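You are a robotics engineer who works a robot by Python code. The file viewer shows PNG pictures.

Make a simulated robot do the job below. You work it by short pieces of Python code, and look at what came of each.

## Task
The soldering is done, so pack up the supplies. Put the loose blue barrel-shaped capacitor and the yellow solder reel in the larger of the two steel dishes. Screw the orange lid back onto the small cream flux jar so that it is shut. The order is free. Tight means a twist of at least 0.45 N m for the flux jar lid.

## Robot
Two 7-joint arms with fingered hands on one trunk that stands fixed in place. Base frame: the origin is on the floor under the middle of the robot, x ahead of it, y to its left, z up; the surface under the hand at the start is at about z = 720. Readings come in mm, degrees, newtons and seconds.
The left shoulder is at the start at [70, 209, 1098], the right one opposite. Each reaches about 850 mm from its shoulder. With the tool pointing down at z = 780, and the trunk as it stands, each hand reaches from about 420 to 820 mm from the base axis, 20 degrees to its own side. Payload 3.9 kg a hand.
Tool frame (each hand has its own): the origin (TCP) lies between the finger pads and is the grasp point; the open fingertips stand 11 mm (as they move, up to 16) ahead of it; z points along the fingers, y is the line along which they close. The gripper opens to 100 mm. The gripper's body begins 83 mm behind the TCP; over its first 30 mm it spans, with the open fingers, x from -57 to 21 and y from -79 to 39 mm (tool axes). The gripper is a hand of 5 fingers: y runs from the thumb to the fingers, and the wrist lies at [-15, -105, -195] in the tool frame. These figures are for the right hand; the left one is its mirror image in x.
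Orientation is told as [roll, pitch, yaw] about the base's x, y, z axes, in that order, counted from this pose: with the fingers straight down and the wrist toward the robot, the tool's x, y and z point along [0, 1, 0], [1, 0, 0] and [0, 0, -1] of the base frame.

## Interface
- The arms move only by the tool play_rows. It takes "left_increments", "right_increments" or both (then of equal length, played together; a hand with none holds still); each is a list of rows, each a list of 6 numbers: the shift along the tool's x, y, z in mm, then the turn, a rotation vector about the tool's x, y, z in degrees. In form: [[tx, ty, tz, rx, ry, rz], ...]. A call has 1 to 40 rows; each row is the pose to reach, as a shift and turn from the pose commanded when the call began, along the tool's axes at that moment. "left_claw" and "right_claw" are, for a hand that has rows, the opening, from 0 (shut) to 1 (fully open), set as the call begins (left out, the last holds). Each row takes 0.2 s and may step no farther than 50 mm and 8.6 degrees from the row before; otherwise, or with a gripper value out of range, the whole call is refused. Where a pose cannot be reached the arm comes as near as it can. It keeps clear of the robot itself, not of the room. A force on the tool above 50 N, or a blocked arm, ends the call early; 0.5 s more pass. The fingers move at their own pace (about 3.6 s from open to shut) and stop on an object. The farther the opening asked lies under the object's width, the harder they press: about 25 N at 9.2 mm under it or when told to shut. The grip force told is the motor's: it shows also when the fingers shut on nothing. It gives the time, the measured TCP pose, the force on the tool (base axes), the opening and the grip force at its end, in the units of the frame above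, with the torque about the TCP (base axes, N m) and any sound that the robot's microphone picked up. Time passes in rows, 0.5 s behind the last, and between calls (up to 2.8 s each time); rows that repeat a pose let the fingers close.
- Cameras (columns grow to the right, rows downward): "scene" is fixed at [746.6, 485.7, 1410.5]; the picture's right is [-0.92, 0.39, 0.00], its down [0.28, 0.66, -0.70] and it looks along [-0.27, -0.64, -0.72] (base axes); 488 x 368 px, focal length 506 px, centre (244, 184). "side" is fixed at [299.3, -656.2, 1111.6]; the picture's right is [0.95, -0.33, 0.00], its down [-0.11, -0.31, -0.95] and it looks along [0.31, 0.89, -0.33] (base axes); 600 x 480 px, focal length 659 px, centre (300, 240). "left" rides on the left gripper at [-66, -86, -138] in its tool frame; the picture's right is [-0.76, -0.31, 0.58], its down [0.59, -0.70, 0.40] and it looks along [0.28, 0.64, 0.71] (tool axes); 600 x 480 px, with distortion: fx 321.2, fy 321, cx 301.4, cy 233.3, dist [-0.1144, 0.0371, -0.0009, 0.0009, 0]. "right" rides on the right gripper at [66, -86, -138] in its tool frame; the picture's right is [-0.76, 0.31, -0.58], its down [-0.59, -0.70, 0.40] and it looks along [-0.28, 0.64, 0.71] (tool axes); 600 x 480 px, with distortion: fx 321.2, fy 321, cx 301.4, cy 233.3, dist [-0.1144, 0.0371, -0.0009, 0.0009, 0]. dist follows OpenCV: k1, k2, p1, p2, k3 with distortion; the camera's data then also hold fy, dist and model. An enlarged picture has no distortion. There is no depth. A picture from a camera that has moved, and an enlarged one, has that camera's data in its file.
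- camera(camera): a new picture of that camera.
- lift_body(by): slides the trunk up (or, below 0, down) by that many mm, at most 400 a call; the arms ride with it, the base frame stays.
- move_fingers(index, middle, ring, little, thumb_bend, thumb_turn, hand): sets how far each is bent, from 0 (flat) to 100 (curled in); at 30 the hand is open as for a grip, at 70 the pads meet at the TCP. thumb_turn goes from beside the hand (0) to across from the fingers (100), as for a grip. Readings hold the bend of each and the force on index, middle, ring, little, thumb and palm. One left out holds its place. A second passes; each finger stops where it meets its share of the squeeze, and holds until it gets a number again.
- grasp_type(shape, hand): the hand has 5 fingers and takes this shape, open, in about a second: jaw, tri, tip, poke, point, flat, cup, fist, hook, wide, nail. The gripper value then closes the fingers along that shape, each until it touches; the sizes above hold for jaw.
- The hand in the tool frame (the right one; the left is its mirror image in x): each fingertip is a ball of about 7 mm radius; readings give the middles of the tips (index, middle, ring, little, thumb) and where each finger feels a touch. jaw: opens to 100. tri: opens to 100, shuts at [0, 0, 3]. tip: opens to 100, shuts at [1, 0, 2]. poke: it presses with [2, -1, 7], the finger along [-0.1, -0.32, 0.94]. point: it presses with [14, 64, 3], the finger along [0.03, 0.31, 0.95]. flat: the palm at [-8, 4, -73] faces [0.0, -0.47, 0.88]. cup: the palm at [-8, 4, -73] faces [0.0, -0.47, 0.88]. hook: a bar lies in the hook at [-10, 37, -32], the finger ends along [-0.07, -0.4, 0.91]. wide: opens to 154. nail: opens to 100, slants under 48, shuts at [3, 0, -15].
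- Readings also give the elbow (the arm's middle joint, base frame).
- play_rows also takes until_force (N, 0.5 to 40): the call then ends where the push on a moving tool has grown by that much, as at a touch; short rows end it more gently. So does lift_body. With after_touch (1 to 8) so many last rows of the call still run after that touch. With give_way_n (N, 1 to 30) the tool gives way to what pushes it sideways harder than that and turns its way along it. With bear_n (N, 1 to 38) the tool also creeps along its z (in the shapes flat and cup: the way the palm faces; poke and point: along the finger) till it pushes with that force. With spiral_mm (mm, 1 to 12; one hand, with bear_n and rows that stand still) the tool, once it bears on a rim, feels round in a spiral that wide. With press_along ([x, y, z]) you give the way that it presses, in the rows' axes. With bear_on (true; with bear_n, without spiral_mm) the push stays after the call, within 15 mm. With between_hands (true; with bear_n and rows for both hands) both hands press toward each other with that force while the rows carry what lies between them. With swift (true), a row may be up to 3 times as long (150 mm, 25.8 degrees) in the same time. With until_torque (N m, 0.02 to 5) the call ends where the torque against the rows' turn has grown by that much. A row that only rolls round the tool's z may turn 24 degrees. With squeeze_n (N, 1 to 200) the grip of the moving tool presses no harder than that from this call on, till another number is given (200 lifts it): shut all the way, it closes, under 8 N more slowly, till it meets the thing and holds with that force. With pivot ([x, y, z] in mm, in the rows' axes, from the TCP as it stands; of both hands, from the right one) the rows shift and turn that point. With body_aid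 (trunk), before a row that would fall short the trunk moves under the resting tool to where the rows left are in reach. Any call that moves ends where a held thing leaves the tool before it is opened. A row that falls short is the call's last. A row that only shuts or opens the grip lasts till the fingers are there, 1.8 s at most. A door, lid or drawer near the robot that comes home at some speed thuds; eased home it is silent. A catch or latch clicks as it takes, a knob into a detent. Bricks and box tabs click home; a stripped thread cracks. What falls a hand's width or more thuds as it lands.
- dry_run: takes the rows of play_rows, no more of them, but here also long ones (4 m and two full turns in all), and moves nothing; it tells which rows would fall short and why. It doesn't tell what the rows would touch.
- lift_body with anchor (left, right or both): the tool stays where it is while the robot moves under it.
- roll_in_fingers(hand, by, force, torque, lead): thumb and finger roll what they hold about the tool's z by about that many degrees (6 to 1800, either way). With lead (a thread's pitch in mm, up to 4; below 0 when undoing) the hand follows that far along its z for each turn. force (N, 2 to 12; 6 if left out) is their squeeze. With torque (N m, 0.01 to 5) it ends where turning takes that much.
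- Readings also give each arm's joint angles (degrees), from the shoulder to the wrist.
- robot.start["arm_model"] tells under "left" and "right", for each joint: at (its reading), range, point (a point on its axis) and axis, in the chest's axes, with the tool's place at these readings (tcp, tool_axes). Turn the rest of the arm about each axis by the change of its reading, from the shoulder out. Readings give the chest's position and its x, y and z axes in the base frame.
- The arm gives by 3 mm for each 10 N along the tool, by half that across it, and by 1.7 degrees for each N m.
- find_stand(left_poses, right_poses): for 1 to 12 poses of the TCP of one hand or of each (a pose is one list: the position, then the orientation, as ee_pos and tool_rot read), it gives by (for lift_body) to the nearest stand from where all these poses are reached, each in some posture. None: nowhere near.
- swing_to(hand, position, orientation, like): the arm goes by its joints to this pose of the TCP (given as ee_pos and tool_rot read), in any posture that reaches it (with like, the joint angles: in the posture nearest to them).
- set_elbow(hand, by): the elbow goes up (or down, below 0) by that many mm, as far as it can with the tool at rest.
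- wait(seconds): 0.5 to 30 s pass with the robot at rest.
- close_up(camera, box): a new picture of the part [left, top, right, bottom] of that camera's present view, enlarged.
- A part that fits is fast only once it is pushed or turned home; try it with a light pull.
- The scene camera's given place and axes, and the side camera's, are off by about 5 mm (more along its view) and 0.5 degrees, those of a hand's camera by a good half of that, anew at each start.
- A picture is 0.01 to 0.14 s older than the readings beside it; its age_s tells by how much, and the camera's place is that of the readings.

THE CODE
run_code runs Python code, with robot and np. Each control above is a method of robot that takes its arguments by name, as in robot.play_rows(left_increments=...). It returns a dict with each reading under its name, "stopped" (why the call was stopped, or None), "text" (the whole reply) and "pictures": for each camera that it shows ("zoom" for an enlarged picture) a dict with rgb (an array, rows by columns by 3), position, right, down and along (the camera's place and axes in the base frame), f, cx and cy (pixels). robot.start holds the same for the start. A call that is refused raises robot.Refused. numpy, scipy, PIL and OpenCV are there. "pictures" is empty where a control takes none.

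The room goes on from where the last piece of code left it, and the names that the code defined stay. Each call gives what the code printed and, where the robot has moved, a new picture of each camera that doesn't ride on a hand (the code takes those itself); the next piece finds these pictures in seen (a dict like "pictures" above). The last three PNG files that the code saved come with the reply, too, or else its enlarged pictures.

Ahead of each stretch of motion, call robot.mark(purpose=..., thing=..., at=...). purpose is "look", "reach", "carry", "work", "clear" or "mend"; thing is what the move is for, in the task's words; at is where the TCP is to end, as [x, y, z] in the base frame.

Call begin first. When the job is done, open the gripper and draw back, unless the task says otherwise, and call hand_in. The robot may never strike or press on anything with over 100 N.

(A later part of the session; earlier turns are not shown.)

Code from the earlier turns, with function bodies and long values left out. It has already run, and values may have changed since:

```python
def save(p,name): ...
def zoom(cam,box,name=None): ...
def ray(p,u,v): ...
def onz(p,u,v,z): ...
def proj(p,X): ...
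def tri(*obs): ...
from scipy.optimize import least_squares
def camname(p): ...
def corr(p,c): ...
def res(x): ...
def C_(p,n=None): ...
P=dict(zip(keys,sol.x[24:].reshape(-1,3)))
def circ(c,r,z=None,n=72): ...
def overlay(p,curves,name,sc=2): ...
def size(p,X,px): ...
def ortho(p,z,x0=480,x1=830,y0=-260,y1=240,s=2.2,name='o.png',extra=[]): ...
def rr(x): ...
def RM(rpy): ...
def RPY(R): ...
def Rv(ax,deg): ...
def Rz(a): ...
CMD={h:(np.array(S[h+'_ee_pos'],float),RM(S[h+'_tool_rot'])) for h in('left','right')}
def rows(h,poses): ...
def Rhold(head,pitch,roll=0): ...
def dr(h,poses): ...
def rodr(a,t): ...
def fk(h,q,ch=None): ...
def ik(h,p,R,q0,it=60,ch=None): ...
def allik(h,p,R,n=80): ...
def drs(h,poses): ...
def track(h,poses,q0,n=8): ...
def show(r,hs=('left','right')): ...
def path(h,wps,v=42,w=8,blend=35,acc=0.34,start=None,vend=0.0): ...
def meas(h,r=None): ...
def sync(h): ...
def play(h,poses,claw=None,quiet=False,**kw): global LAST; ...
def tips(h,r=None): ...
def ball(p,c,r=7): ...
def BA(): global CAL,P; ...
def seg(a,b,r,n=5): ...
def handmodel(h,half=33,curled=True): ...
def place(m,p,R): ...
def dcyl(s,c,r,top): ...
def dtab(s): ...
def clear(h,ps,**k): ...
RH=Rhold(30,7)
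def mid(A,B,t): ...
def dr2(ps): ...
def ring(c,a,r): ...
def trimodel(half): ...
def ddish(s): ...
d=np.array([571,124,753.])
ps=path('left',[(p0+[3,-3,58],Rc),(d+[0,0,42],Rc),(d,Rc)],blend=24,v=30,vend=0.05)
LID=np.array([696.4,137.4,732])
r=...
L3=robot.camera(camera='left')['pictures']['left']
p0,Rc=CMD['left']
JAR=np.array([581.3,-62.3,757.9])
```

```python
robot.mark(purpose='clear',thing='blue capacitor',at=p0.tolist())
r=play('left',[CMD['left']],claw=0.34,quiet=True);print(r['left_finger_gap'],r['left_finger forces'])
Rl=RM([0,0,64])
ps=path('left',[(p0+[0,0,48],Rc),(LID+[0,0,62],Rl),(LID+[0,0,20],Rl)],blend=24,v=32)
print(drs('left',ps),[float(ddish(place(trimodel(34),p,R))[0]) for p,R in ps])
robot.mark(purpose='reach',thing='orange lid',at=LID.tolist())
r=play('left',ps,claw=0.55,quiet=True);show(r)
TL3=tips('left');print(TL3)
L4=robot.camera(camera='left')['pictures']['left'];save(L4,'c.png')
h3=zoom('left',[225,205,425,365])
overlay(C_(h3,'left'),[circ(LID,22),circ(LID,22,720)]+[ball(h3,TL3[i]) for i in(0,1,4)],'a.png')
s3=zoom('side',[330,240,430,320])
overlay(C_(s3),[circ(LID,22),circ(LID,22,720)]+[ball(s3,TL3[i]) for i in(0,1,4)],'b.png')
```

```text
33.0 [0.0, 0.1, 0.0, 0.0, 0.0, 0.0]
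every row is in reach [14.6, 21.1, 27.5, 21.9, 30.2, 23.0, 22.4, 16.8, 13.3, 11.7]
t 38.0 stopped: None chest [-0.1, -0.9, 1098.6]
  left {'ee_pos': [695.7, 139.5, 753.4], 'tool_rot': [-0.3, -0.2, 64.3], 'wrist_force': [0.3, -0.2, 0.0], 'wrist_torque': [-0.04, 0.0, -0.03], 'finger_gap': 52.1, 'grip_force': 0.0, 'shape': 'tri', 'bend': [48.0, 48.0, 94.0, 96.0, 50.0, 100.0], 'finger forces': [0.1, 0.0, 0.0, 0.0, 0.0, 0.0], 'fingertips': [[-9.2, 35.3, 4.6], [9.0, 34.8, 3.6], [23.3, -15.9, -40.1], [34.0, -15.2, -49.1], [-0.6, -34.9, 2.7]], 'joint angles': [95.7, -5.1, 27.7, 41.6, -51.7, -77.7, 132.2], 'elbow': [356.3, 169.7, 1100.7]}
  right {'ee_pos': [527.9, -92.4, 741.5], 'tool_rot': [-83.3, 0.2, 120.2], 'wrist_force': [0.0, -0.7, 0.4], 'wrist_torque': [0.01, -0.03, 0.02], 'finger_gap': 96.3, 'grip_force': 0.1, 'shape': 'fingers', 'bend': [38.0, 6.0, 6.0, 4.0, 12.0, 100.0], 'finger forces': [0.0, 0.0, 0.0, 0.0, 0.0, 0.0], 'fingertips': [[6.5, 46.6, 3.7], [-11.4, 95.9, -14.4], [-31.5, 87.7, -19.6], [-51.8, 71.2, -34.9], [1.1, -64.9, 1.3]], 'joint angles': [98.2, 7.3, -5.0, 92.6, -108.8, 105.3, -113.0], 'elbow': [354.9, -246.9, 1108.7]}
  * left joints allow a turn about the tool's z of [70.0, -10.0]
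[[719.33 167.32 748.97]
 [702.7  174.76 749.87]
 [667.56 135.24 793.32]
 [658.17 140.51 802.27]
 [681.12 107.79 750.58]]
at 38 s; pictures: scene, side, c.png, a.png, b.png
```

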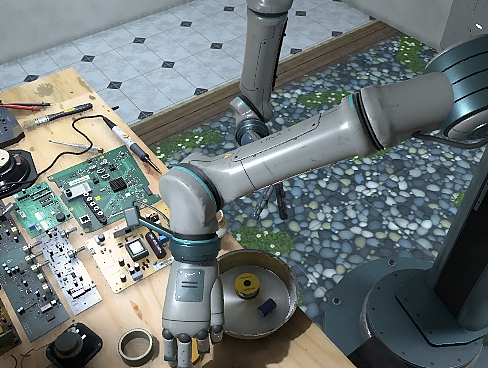

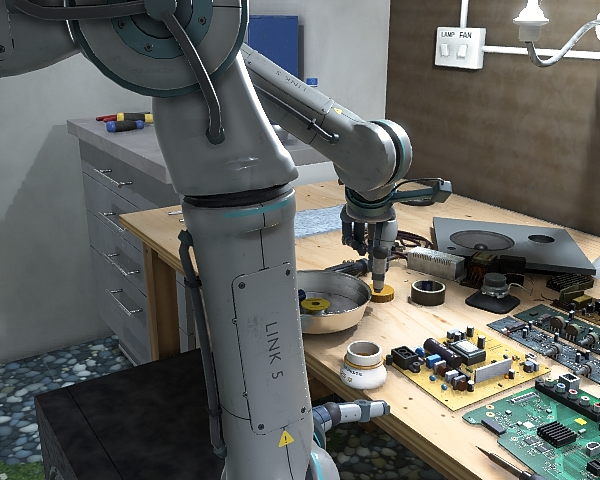

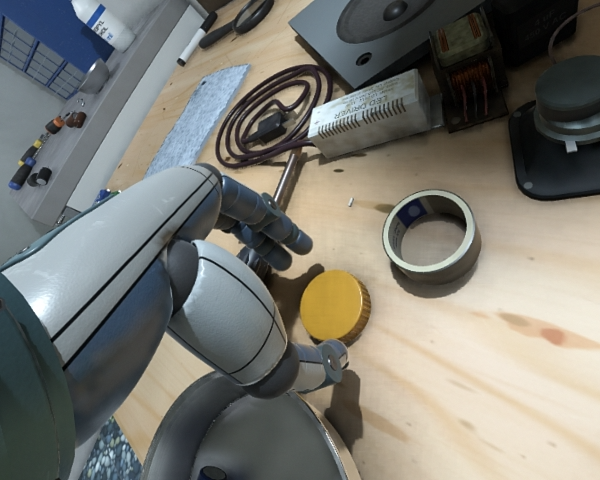

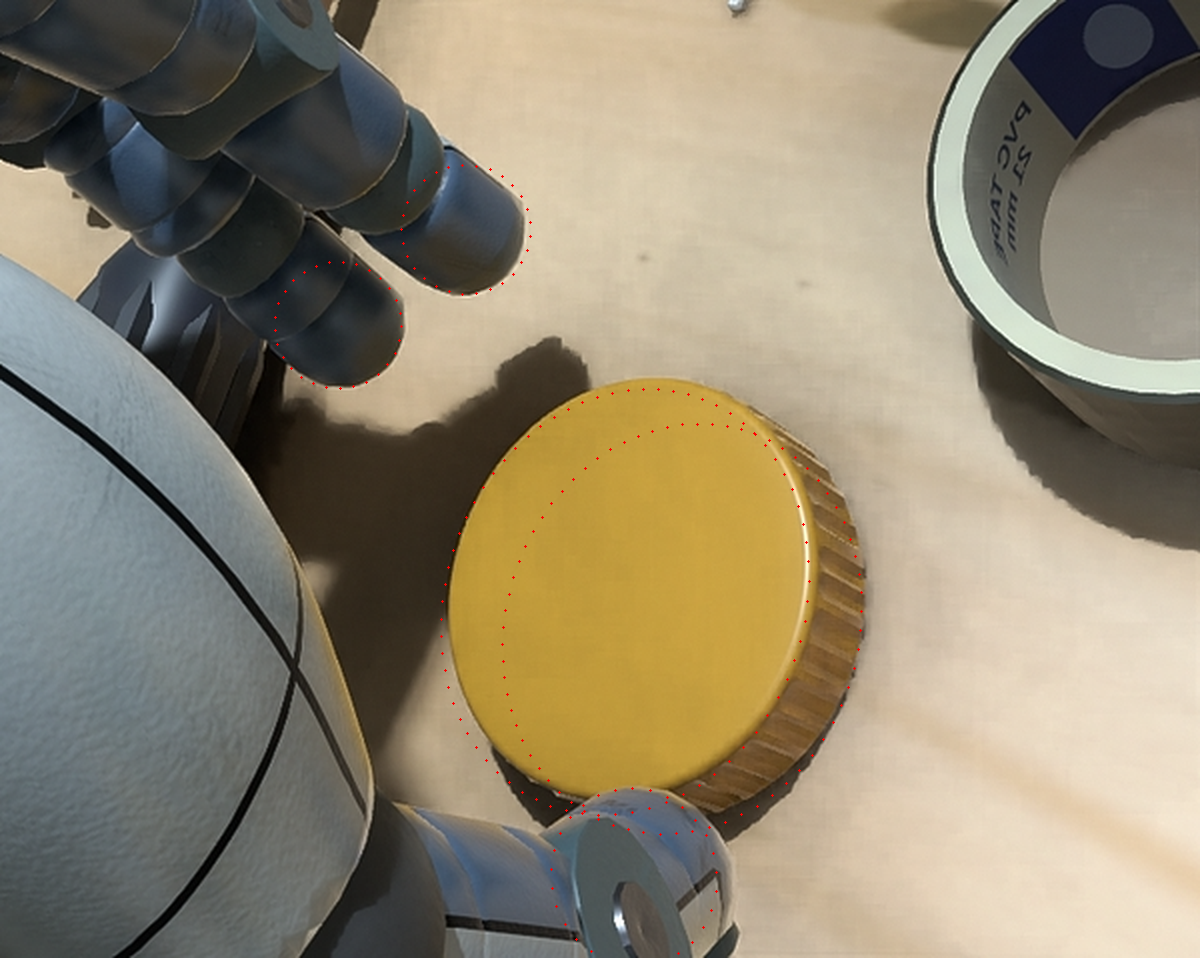

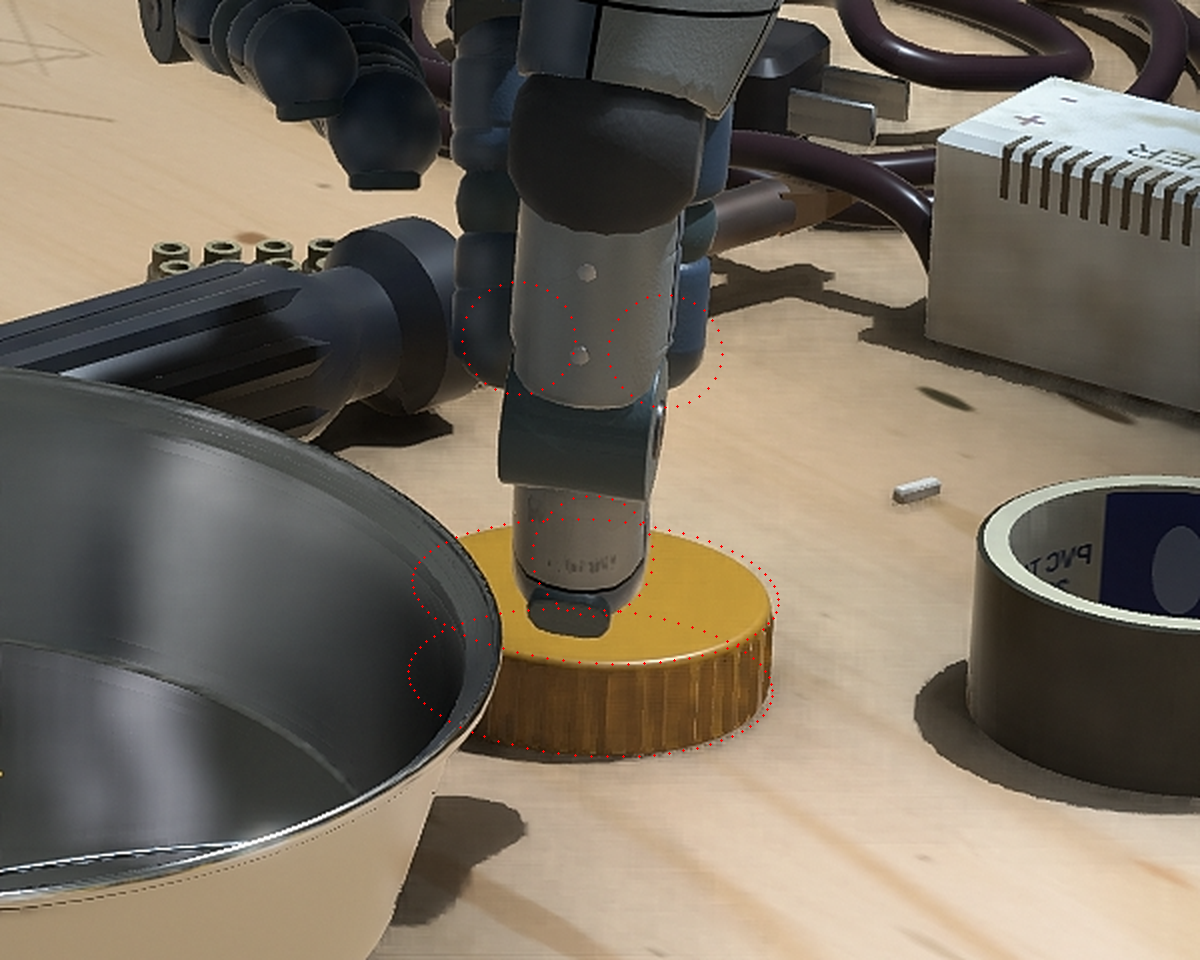

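```python
def fitcirc(p,uv,z,r0=21.5,fixr=False):
    X=np.array([onz(p,u,v,z)[:2] for u,v in uv])
    s=least_squares(lambda x:np.linalg.norm(X-x[:2],axis=1)-(r0 if fixr else x[2]),[*X.mean(0),r0]);return s.x,np.abs(s.fun).max()
print(fitcirc(C_(h3,'left'),np.array([(449,610),(655,378),(818,565),(580,795),(495,472),(490,742),(740,745),(770,432)])/2,731.2))
sync('left')
g=np.array([697.6,138.7,732.4])
robot.mark(purpose='reach',thing='orange lid',at=g.tolist())
r=play('left',path('left',[(g+[0,0,8],Rl),(g,Rl)],v=6,blend=3),until_force=2)
print(tips('left'))
s3=zoom('side',[330,240,430,320],'b.png');h3=zoom('left',[225,205,425,365],'a.png')
```

```text
(array([697.83, 138.  ,  21.99]), np.float64(0.22383583630508497))
t 39.8 stopped: None chest [-0.4, -0.9, 1098.6]
  left {'ee_pos': [697.7, 140.3, 732.0], 'tool_rot': [0.2, -0.2, 63.8], 'wrist_force': [-0.6, -0.1, 1.9], 'wrist_torque': [-0.03, 0.01, -0.01], 'finger_gap': 52.0, 'grip_force': 0.1, 'shape': 'tri', 'bend': [48.0, 48.0, 94.0, 96.0, 50.0, 100.0], 'finger forces': [0.1, 0.0, 0.1, 0.0, 0.9, 0.0], 'fingertips': [[-9.2, 35.3, 4.6], [9.0, 34.8, 3.6], [23.3, -15.9, -40.1], [34.0, -15.2, -49.1], [-0.6, -34.9, 2.7]], 'touch': [None, None, None, None, [-4.3, -38.3, 12.0]], 'joint angles': [90.3, -6.8, 27.2, 34.6, -51.5, -77.4, 129.5], 'elbow': [351.2, 160.6, 1076.1]}
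  * left joints allow a turn about the tool's z of [70.0, 0.0]
[[721.53 167.93 727.49]
 [704.98 175.51 728.55]
 [669.84 136.13 772.13]
 [660.56 141.44 781.17]
 [682.83 108.73 729.18]]
at 40 s; pictures: scene, side, b.png, a.png
```

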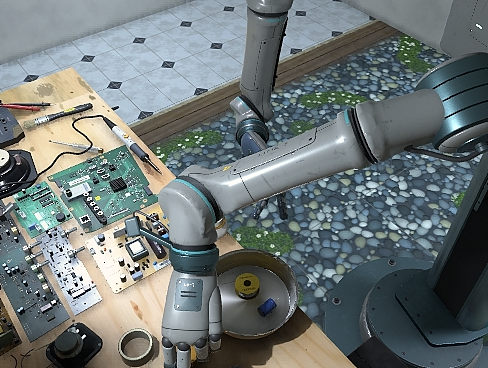

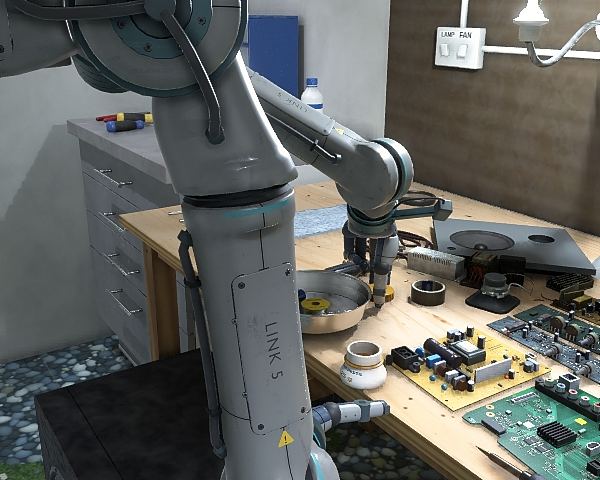

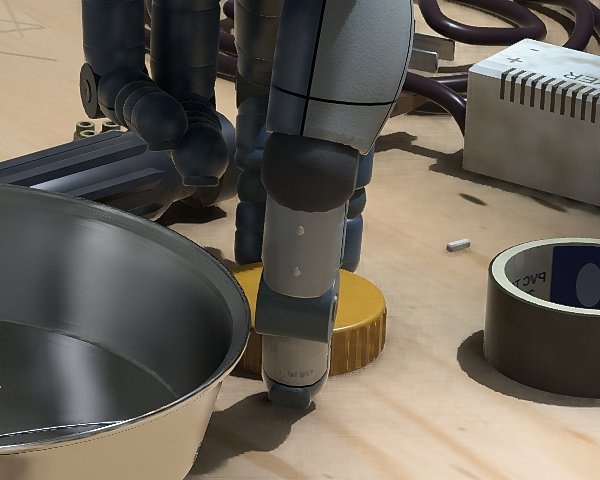

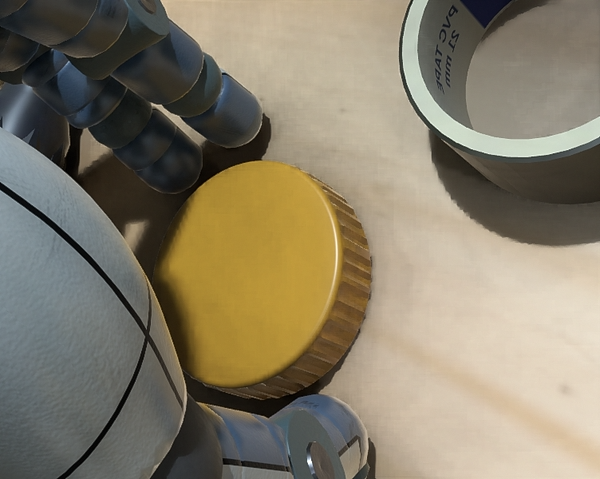

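```python
sync('left');p0,Rl=CMD['left']
r=play('left',[(p0+[0,0,0.6],Rl)]*7,claw=0,squeeze_n=14)
print(tips('left'))
s3=zoom('side',[330,240,430,320],'b.png');h4=zoom('left',[235,215,375,327],'a.png')
```

```text
t 42.4 stopped: None chest [-0.2, -0.9, 1098.6]
  left {'ee_pos': [697.5, 139.9, 732.0], 'tool_rot': [0.3, -0.2, 63.8], 'wrist_force': [0.9, 0.5, 0.1], 'mean force': [-0.1, 0.17, 0.03], 'wrist_torque': [-0.01, 0.0, 0.0], 'finger_gap': 35.5, 'grip_force': 10.9, 'shape': 'tri', 'bend': [57.0, 57.0, 100.0, 100.0, 55.0, 100.0], 'finger forces': [4.3, 5.4, 0.1, 0.0, 9.9, 0.0], 'fingertips': [[-9.1, 22.7, 3.4], [9.1, 24.0, 4.7], [22.8, -18.6, -54.8], [31.5, -17.3, -62.5], [-0.2, -28.4, 3.2]], 'touch': [[-7.6, 17.6, 3.8], [7.0, 19.5, 3.9], None, None, [-1.4, -23.9, 2.4]], 'joint angles': [90.4, -6.9, 27.2, 34.7, -51.5, -77.4, 129.6], 'elbow': [351.2, 160.6, 1076.1]}
  * left joints allow a turn about the tool's z of [70.0, 0.0]
[[715.68 156.27 728.63]
 [699.92 165.48 727.43]
 [669.   132.98 786.85]
 [661.8  137.94 794.6 ]
 [685.13 114.35 728.7 ]]
at 42 s; pictures: scene, side, b.png, a.png
```

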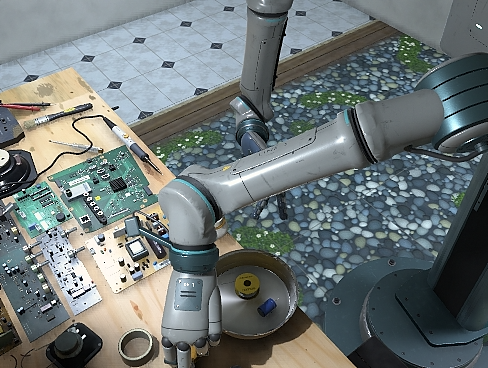

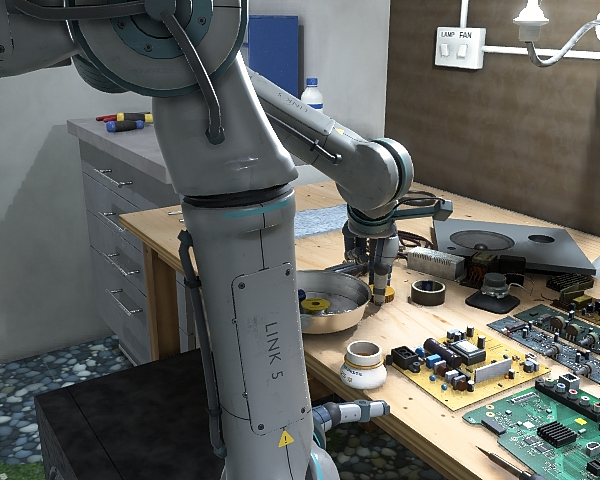

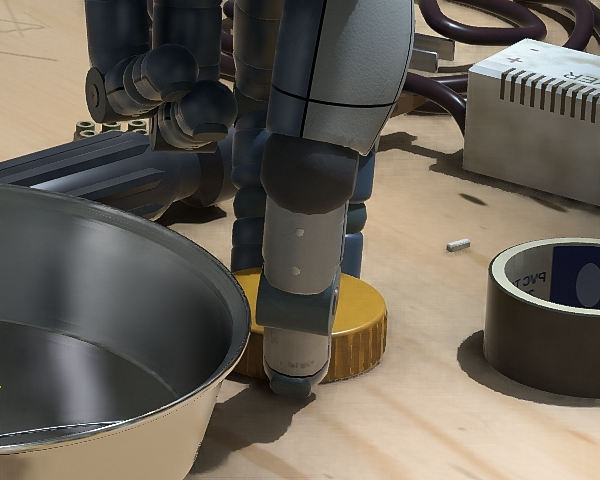

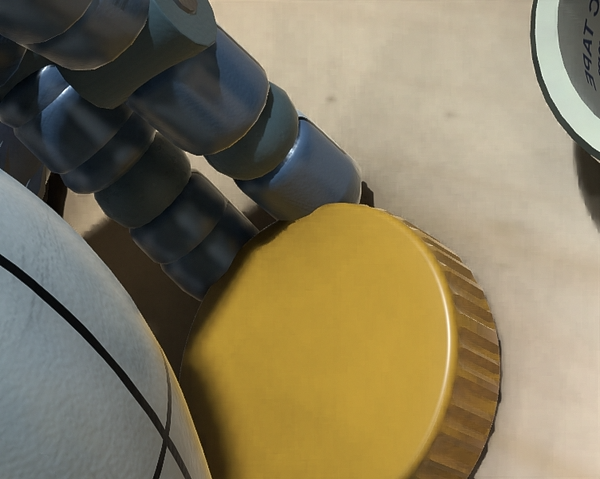

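```python
robot.mark(purpose='reach',thing='flux jar',at=[581,-63,733])
LAST=robot.move_fingers(index=42,thumb_bend=42,thumb_turn=96,hand='right');show(LAST)
```

```text
t 43.6 stopped: None chest [-0.2, -0.9, 1098.6]
  left {'ee_pos': [697.5, 139.9, 732.1], 'tool_rot': [0.3, -0.2, 63.8], 'wrist_force': [-0.1, 0.4, 0.4], 'mean force': [-0.15, 0.09, -0.12], 'wrist_torque': [0.0, -0.02, 0.0], 'finger_gap': 36.9, 'grip_force': 12.4, 'shape': 'tri', 'bend': [59.0, 57.0, 100.0, 100.0, 55.0, 100.0], 'finger forces': [4.7, 5.3, 0.2, 0.0, 10.0, 0.0], 'fingertips': [[-9.8, 21.6, 3.4], [9.1, 24.0, 4.7], [22.2, -18.9, -54.1], [31.5, -17.3, -62.5], [-0.2, -28.4, 3.2]], 'touch': [[-7.5, 17.8, 3.9], [6.4, 18.4, 4.2], None, None, [-0.4, -23.7, 3.3]], 'joint angles': [90.4, -6.9, 27.2, 34.7, -51.5, -77.4, 129.6], 'elbow': [351.2, 160.6, 1076.1]}
  right {'ee_pos': [527.8, -92.5, 741.5], 'tool_rot': [-83.3, 0.2, 120.2], 'wrist_force': [-0.4, 0.1, -0.7], 'mean force': [0.28, -0.01, 0.01], 'wrist_torque': [-0.01, -0.01, 0.01], 'finger_gap': 90.5, 'grip_force': 0.2, 'shape': 'fingers', 'bend': [42.0, 6.0, 6.0, 4.0, 13.0, 100.0], 'finger forces': [0.0, 0.1, 0.0, 0.0, 0.0, 0.0], 'fingertips': [[6.0, 41.9, 3.2], [-11.4, 95.9, -14.4], [-31.5, 87.7, -19.6], [-51.8, 71.2, -34.9], [3.6, -63.4, 2.0]], 'joint angles': [98.2, 7.3, -4.9, 92.6, -108.8, 105.3, -113.0], 'elbow': [354.9, -246.9, 1108.7]}
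at 44 s; pictures: scene, side
```

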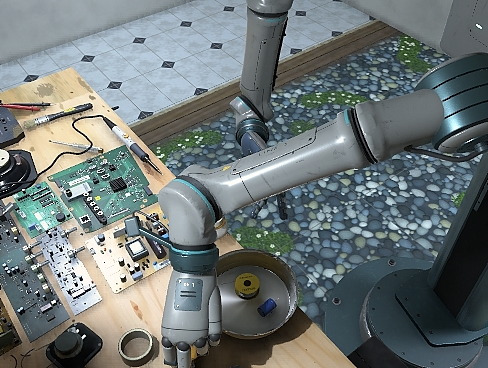

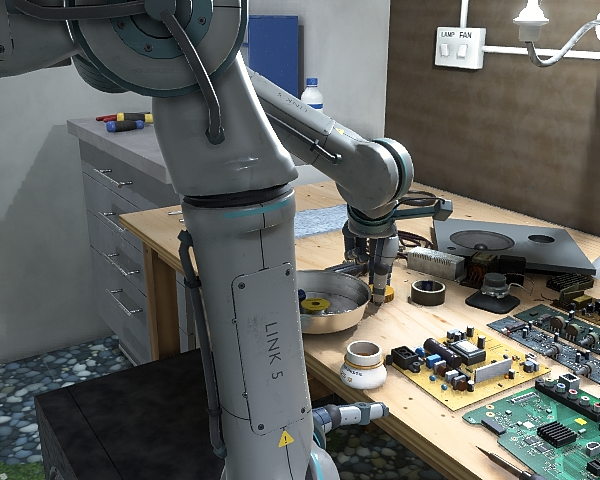

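```python
sync('right')
HP=np.array([JAR[0],JAR[1],0])-RH[:,1]*0.8-RH[:,2]*2.0;HP[2]=735.8
ps=path('right',[(HP-RH[:,2]*16+[0,0,0.5],RH)],v=16)
robot.mark(purpose='reach',thing='flux jar',at=HP.tolist())
r=play('right',ps,squeeze_n=30)
TR=tips('right');print(TR)
s4=zoom('side',[310,325,440,429]);overlay(C_(s4),[circ(JAR,19)]+[ball(s4,TR[i]) for i in(0,4)],'a.png')
s5=zoom('scene',[160,160,290,258],'b.png')
save(robot.camera(camera='right')['pictures']['right'],'c.png')
```

```text
t 45.2 stopped: None chest [-0.2, -0.9, 1098.6]
  right {'ee_pos': [568.2, -69.1, 739.6], 'tool_rot': [-83.3, 0.2, 120.2], 'wrist_force': [0.0, 1.0, 0.6], 'wrist_torque': [0.01, 0.0, 0.01], 'finger_gap': 76.6, 'grip_force': 0.1, 'shape': 'fingers', 'bend': [42.0, 6.0, 6.0, 6.0, 14.0, 100.0], 'finger forces': [0.0, 0.0, 0.0, 0.0, 0.0, 0.0], 'fingertips': [[6.0, 41.9, 3.2], [-11.4, 95.9, -14.4], [-31.5, 87.7, -19.6], [-50.9, 68.7, -33.7], [9.3, -48.5, 2.8]], 'joint angles': [96.0, 3.7, -4.2, 84.3, -104.0, 102.1, -105.4], 'elbow': [359.3, -229.5, 1098.0]}
  * right joints allow a turn about the tool's z of [360.0, -70.0]
[[ 549.28  -31.66  733.12]
 [ 508.73    7.3   752.27]
 [ 510.38   -1.15  772.87]
 [ 509.75  -23.41  793.84]
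 [ 594.08 -110.19  730.21]]
at 45 s; pictures: scene, side, a.png, b.png, c.png
```

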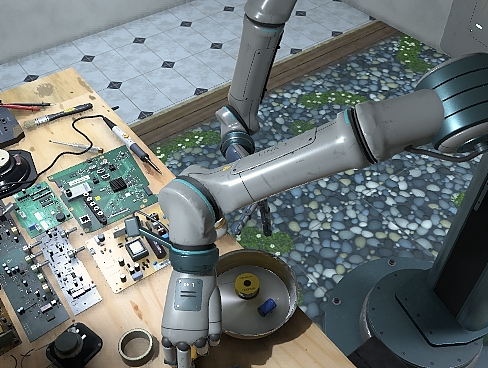

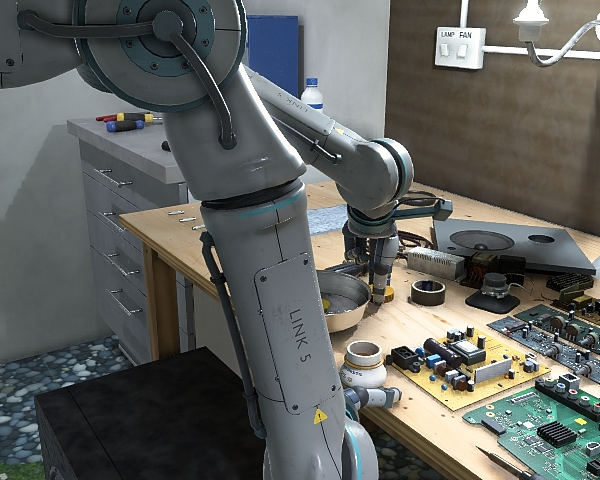

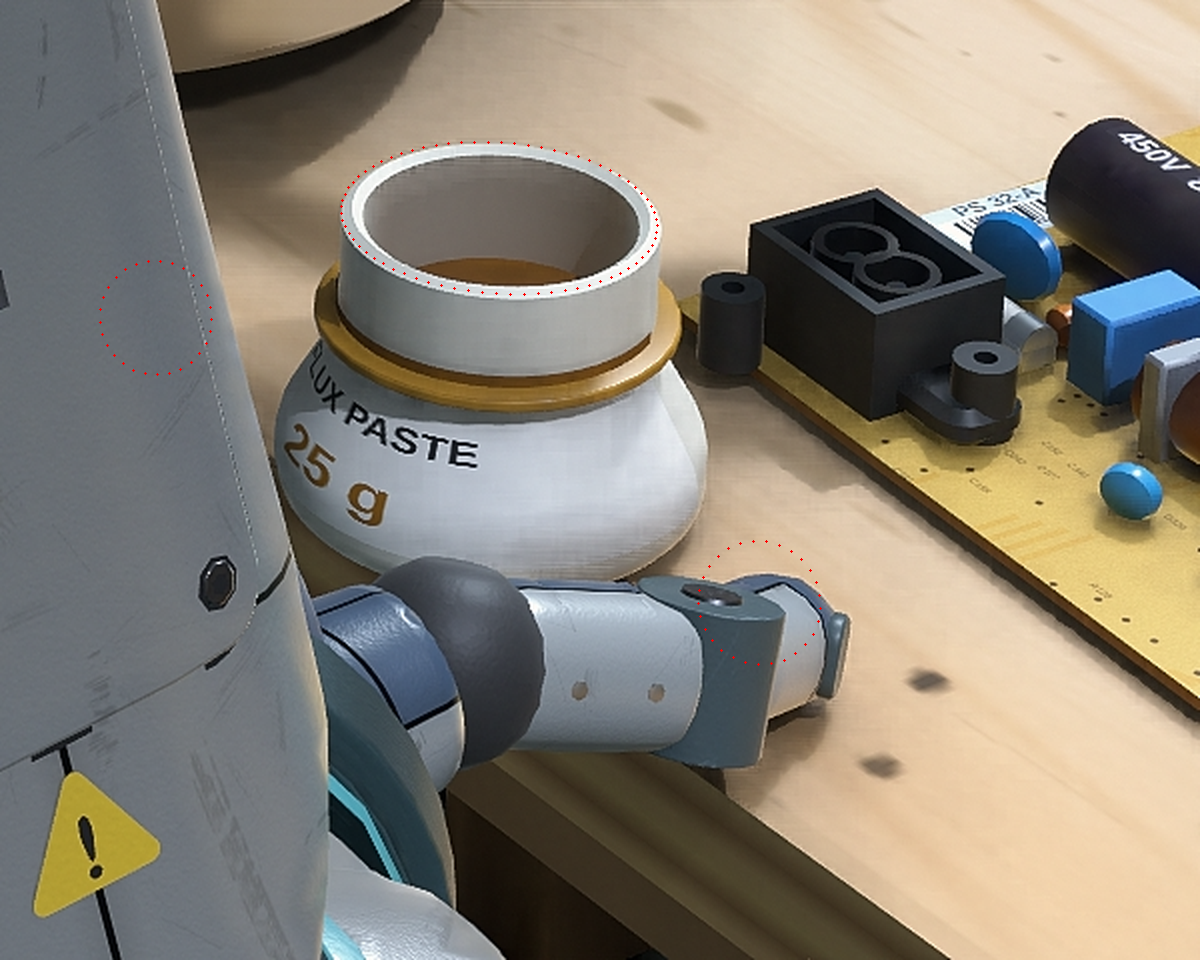

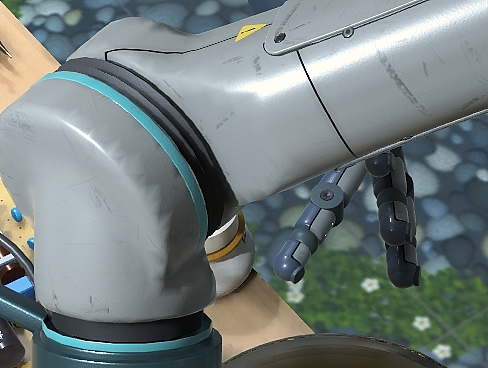

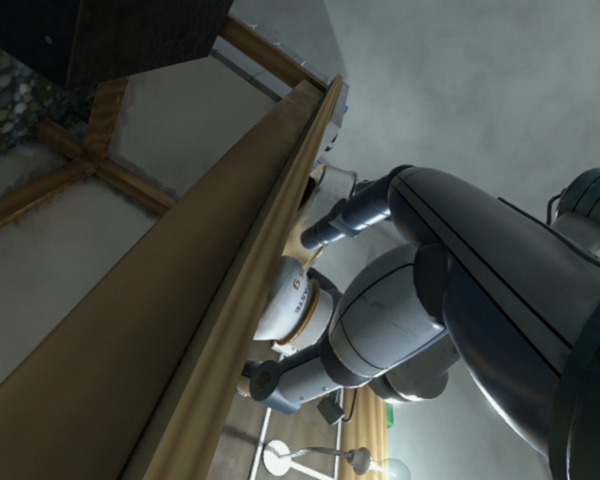

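```python
s4=zoom('side',[310,325,440,429]);overlay(C_(s4),[circ(JAR,19)]+[ball(s4,TR[i]) for i in(0,4)],'a.png')
z5=zoom('right',[190,205,440,425]);overlay(C_(z5,'right'),[circ(JAR,19),circ(JAR,26,727)]+[ball(z5,TR[i]) for i in(0,4)],'b.png')
```

```text
at 45 s; pictures: a.png, b.png
```

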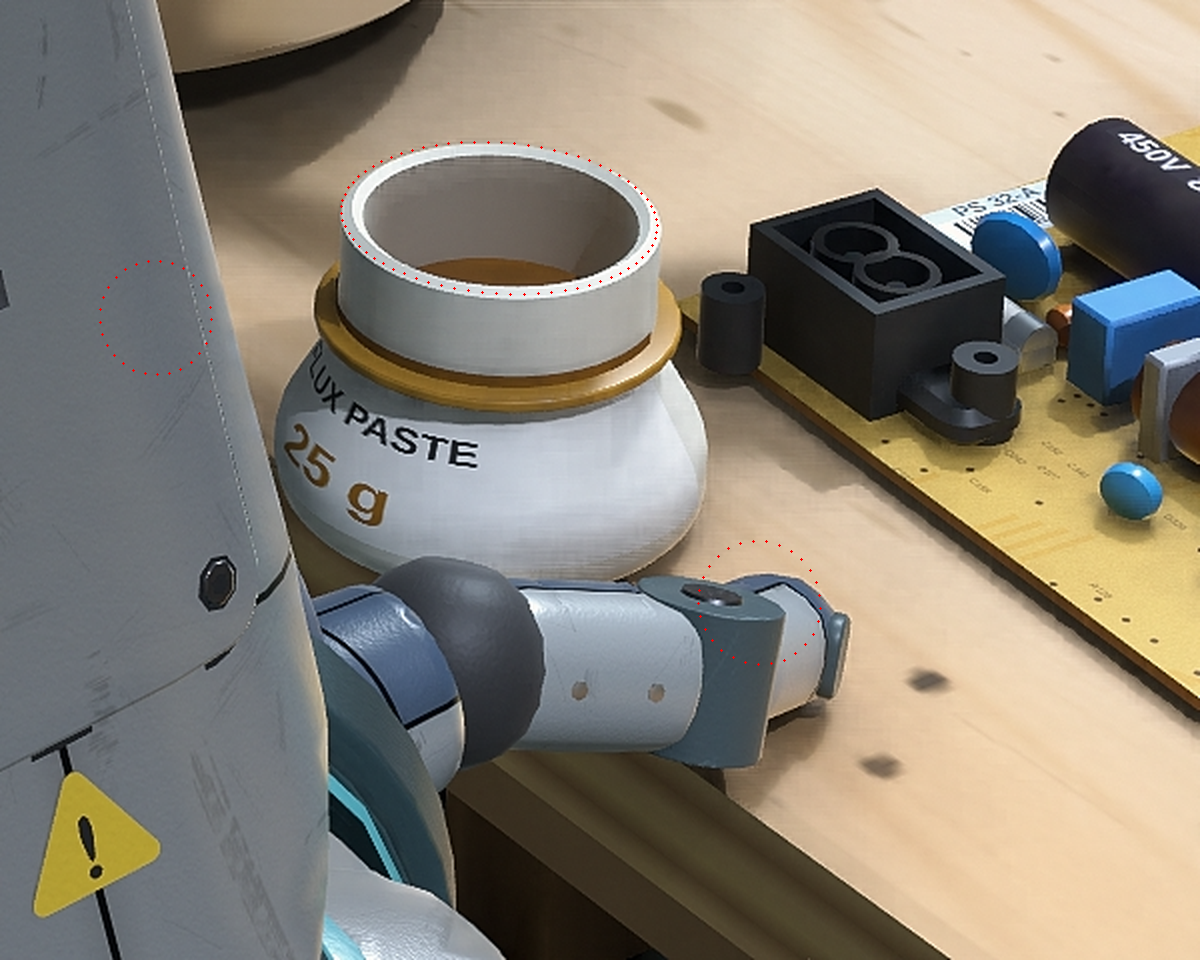

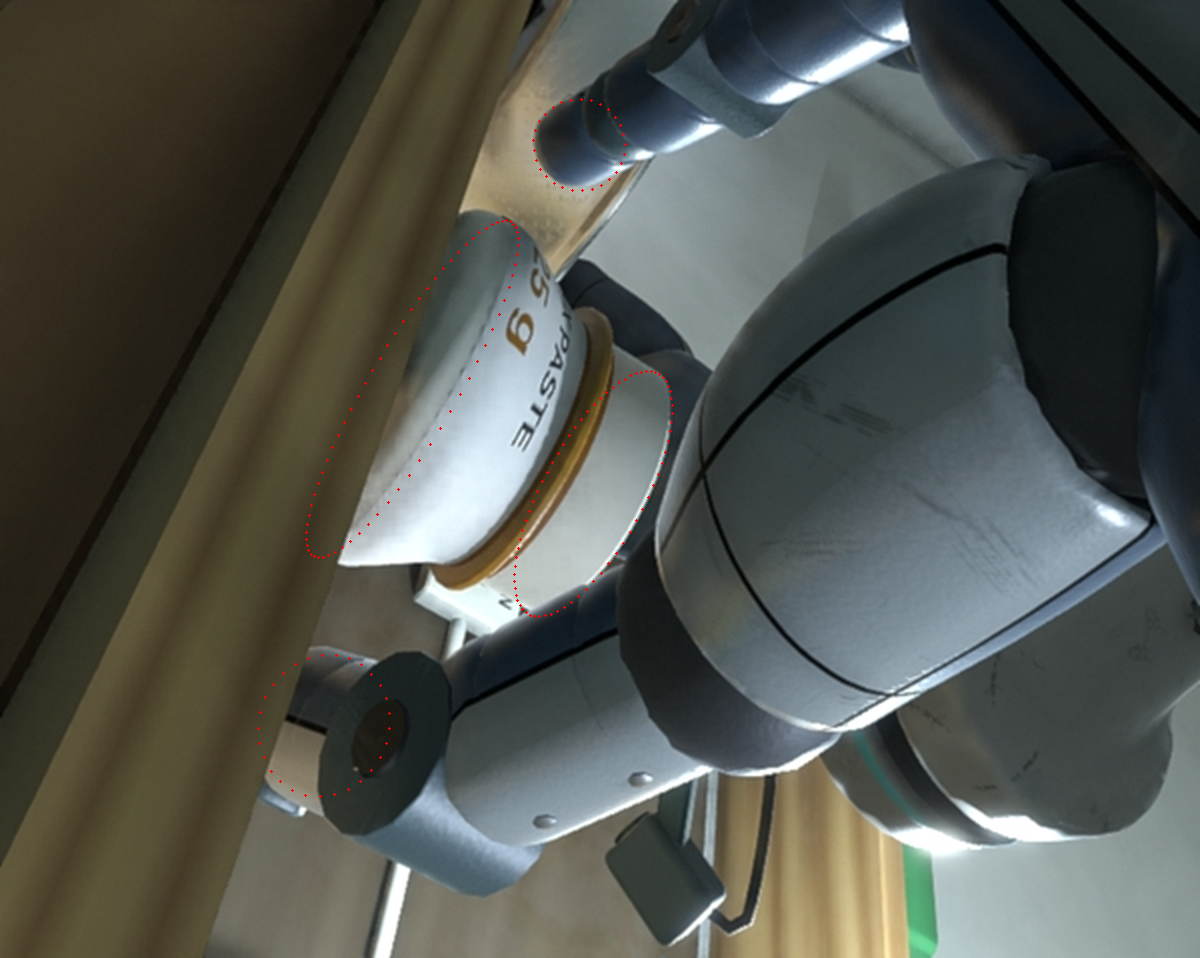

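```python
print(z5['position'],meas('right')[0]+meas('right')[1]@[66,-86,-138])
LAST=robot.move_fingers(index=43,thumb_bend=47,thumb_turn=100,hand='right');show(LAST,['right'])
sync('right')
HP=np.array([JAR[0],JAR[1],0])-RH[:,2]*2.5;HP[2]=737.3
r=play('right',path('right',[(HP,CMD['right'][1])],v=6),until_force=3)
TR=tips('right');print(TR)
s4=zoom('side',[310,325,440,429]);overlay(C_(s4),[circ(JAR,19)]+[ball(s4,TR[i]) for i in(0,4)],'a.png')
z5=zoom('right',[190,205,440,425]);overlay(C_(z5,'right'),[circ(JAR,19),circ(JAR,26,727)]+[ball(z5,TR[i]) for i in(0,4)],'b.png')
s5=zoom('scene',[190,185,290,260]);overlay(C_(s5),[circ(JAR,19),circ(JAR,26,727)]+[ball(s5,TR[i]) for i in(0,1,4)],'c.png')
```

```text
[ 485.5 -217.4  687.5] [ 486.44 -216.39  690.45]
t 46.3 stopped: None chest [-0.2, -0.9, 1098.6]
  right {'ee_pos': [568.1, -69.3, 739.5], 'tool_rot': [-83.1, -0.3, 120.2], 'wrist_force': [0.2, 0.8, -0.3], 'mean force': [0.17, 0.1, -0.1], 'wrist_torque': [0.03, -0.01, 0.04], 'finger_gap': 77.3, 'grip_force': 0.1, 'shape': 'fingers', 'bend': [43.0, 6.0, 6.0, 6.0, 12.0, 100.0], 'finger forces': [0.0, 0.0, 0.1, 0.0, 0.1, 0.0], 'fingertips': [[6.4, 41.4, 4.1], [-11.4, 95.9, -14.4], [-31.5, 87.7, -19.6], [-50.9, 68.7, -33.7], [2.3, -50.7, 2.7]], 'joint angles': [96.0, 3.7, -4.3, 84.3, -104.0, 102.1, -104.9], 'elbow': [359.3, -229.5, 1098.0]}
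t 47.7 stopped: None chest [-0.2, -0.9, 1098.6]
  right {'ee_pos': [577.4, -65.2, 734.2], 'tool_rot': [-83.1, -0.3, 120.2], 'wrist_force': [0.4, 0.0, 0.2], 'wrist_torque': [0.0, 0.02, -0.01], 'finger_gap': 77.3, 'grip_force': 0.0, 'shape': 'fingers', 'bend': [43.0, 6.0, 6.0, 6.0, 12.0, 100.0], 'finger forces': [0.0, 0.1, 0.0, 0.0, 0.0, 0.1], 'fingertips': [[6.4, 41.4, 4.1], [-11.4, 95.9, -14.4], [-31.5, 87.7, -19.6], [-50.9, 68.7, -33.7], [2.8, -51.2, 3.5]], 'joint angles': [94.7, 2.8, -4.1, 81.3, -102.8, 101.1, -102.9], 'elbow': [360.3, -226.7, 1098.6]}
  * right joints allow a turn about the tool's z of [360.0, -70.0]
[[ 559.41  -27.73  727.57]
 [ 518.02   11.12  747.75]
 [ 519.83    2.56  768.29]
 [ 519.36  -19.83  789.14]
 [ 605.86 -107.86  730.73]]
at 48 s; pictures: scene, side, a.png, b.png, c.png
```

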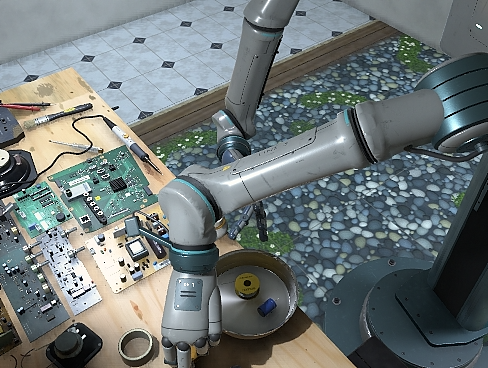

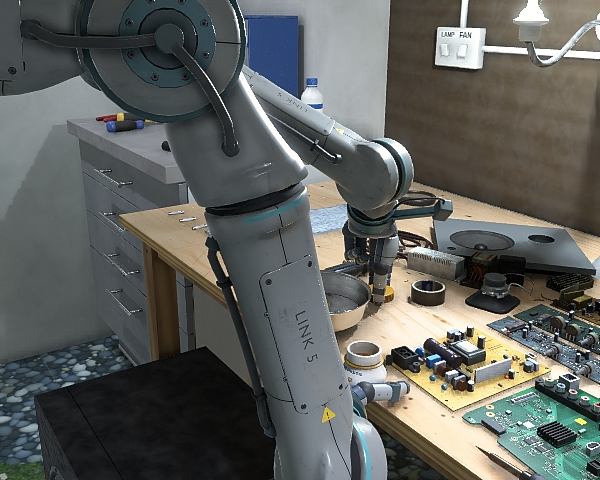

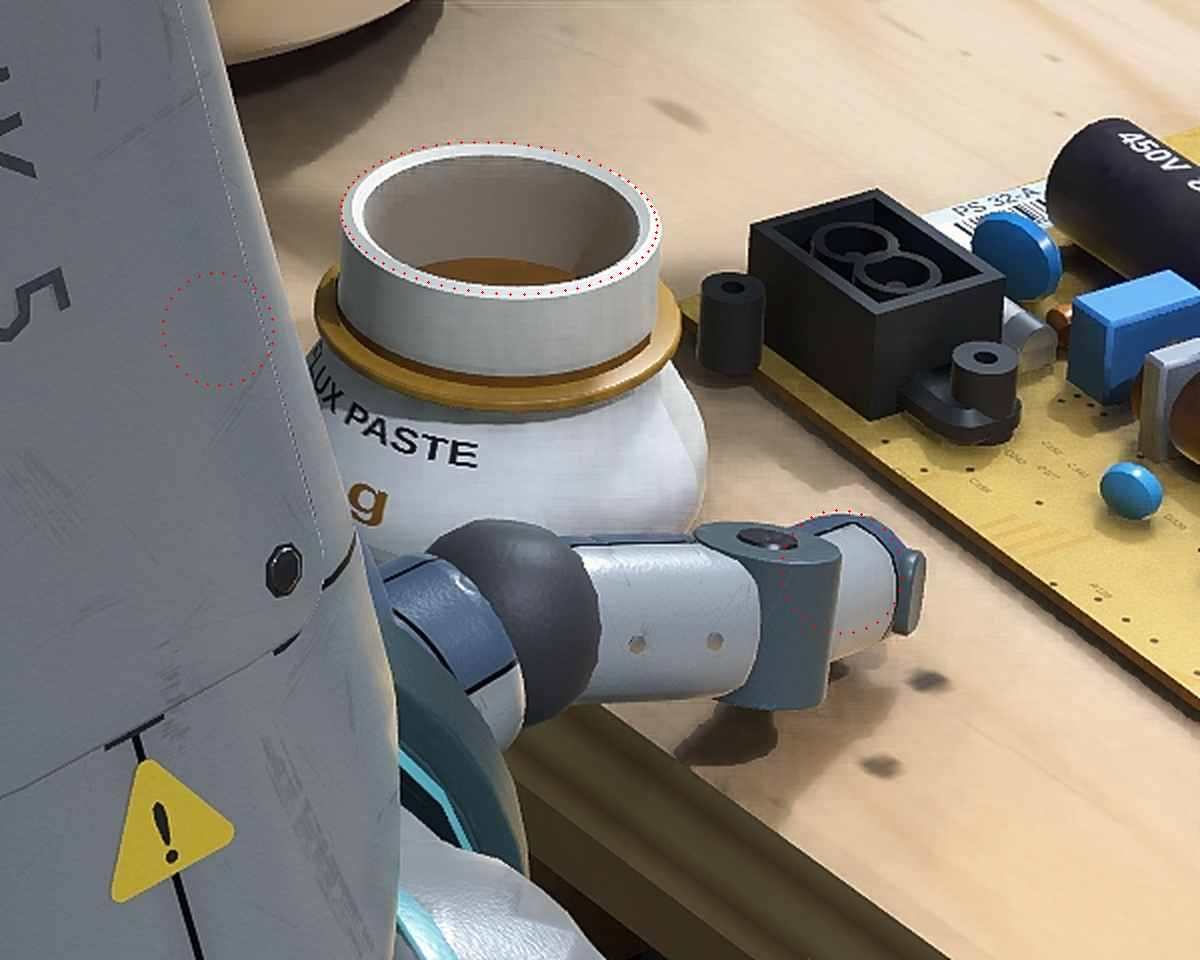

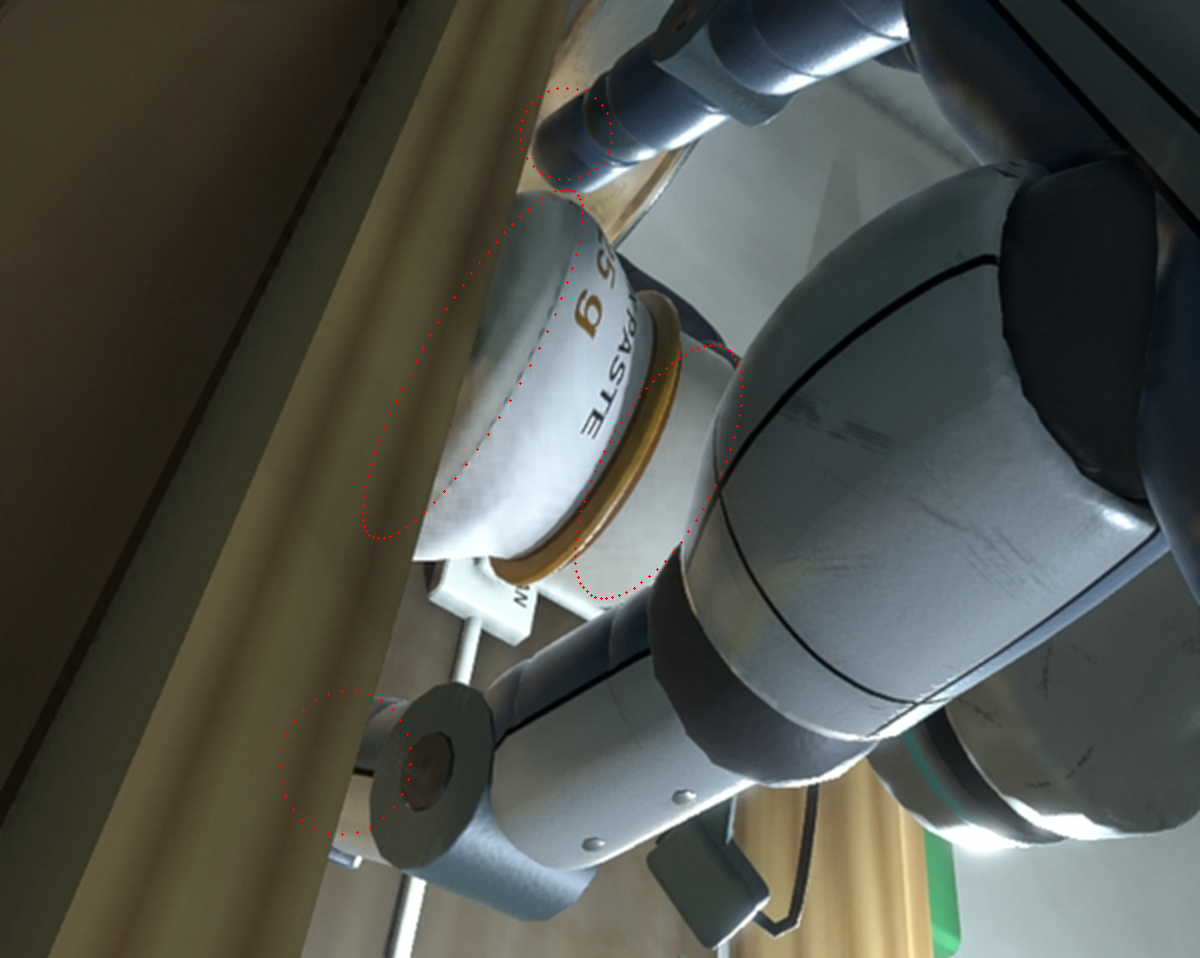

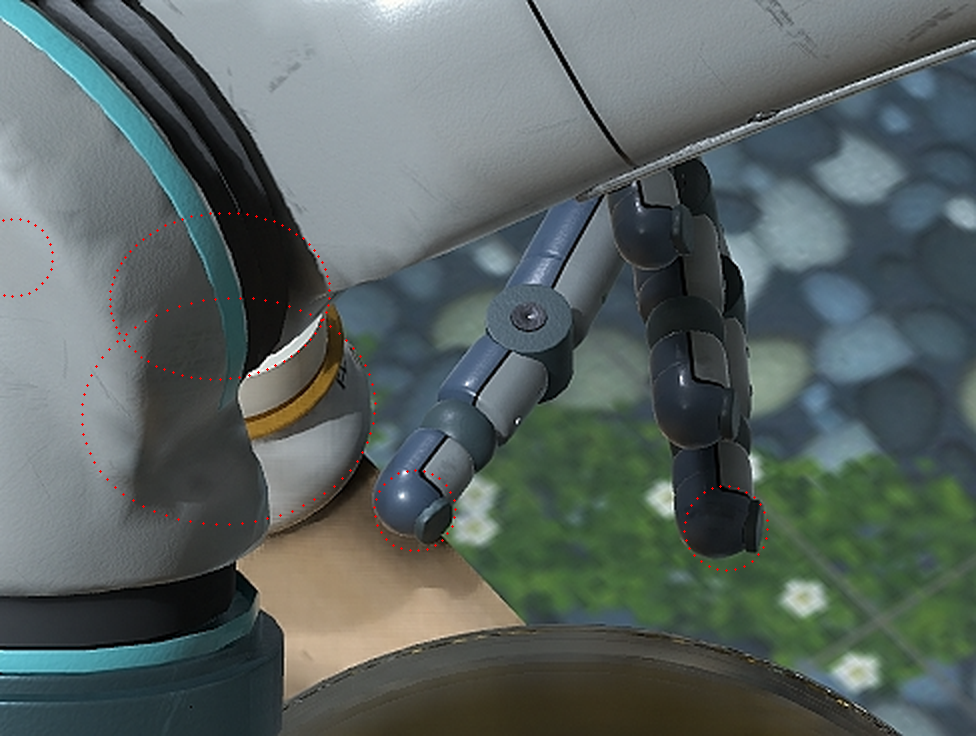

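```python
robot.mark(purpose='work',thing='flux jar',at=meas('right')[0].tolist())
LAST=robot.move_fingers(index=50,thumb_bend=70,hand='right');show(LAST,['right']);print(LAST['text'][:300])
TR=tips('right');print(TR)
s4=zoom('side',[310,325,440,429],'a.png')
z5=zoom('right',[190,205,440,425],'b.png')
```

```text
t 49.0 stopped: None chest [-0.2, -0.9, 1098.6]
  right {'ee_pos': [577.4, -65.1, 734.1], 'tool_rot': [-83.1, -0.3, 120.2], 'wrist_force': [-0.3, 0.3, 0.3], 'mean force': [0.05, -0.04, 0.05], 'wrist_torque': [0.02, -0.04, -0.04], 'finger_gap': 46.8, 'grip_force': 0.1, 'shape': 'fingers', 'bend': [50.0, 6.0, 6.0, 6.0, 10.0, 100.0], 'finger forces': [0.1, 0.0, 0.0, 0.0, 0.0, 0.1], 'fingertips': [[5.7, 31.9, 3.7], [-11.4, 95.9, -14.4], [-31.5, 87.7, -19.6], [-50.9, 68.7, -33.7], [-3.2, -28.4, 8.1]], 'joint angles': [94.7, 2.8, -4.1, 81.3, -102.7, 101.1, -102.9], 'elbow': [360.3, -226.7, 1098.6]}
time_s: 49.0
left_ee_pos: [697.5, 139.9, 732.1]
left_tool_rot: [0.3, -0.2, 63.8]
left_wrist_force: [-0.5, -0.4, 0.2]
left_mean force: [0.0, -0.31, 0.13]
left_wrist_torque: [0.02, 0.0, 0.01]
left_finger_gap: 35.4
left_grip_force: 12.0
left_shape: tri
left_bend: [58.0, 57.0, 100.0, 100.0, 55.0, 100.0]
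[[563.92 -36.   728.16]
 [518.02  11.22 747.65]
 [519.83   2.66 768.19]
 [519.36 -19.73 789.04]
 [598.97 -85.42 736.15]]
at 49 s; pictures: scene, side, a.png, b.png
```

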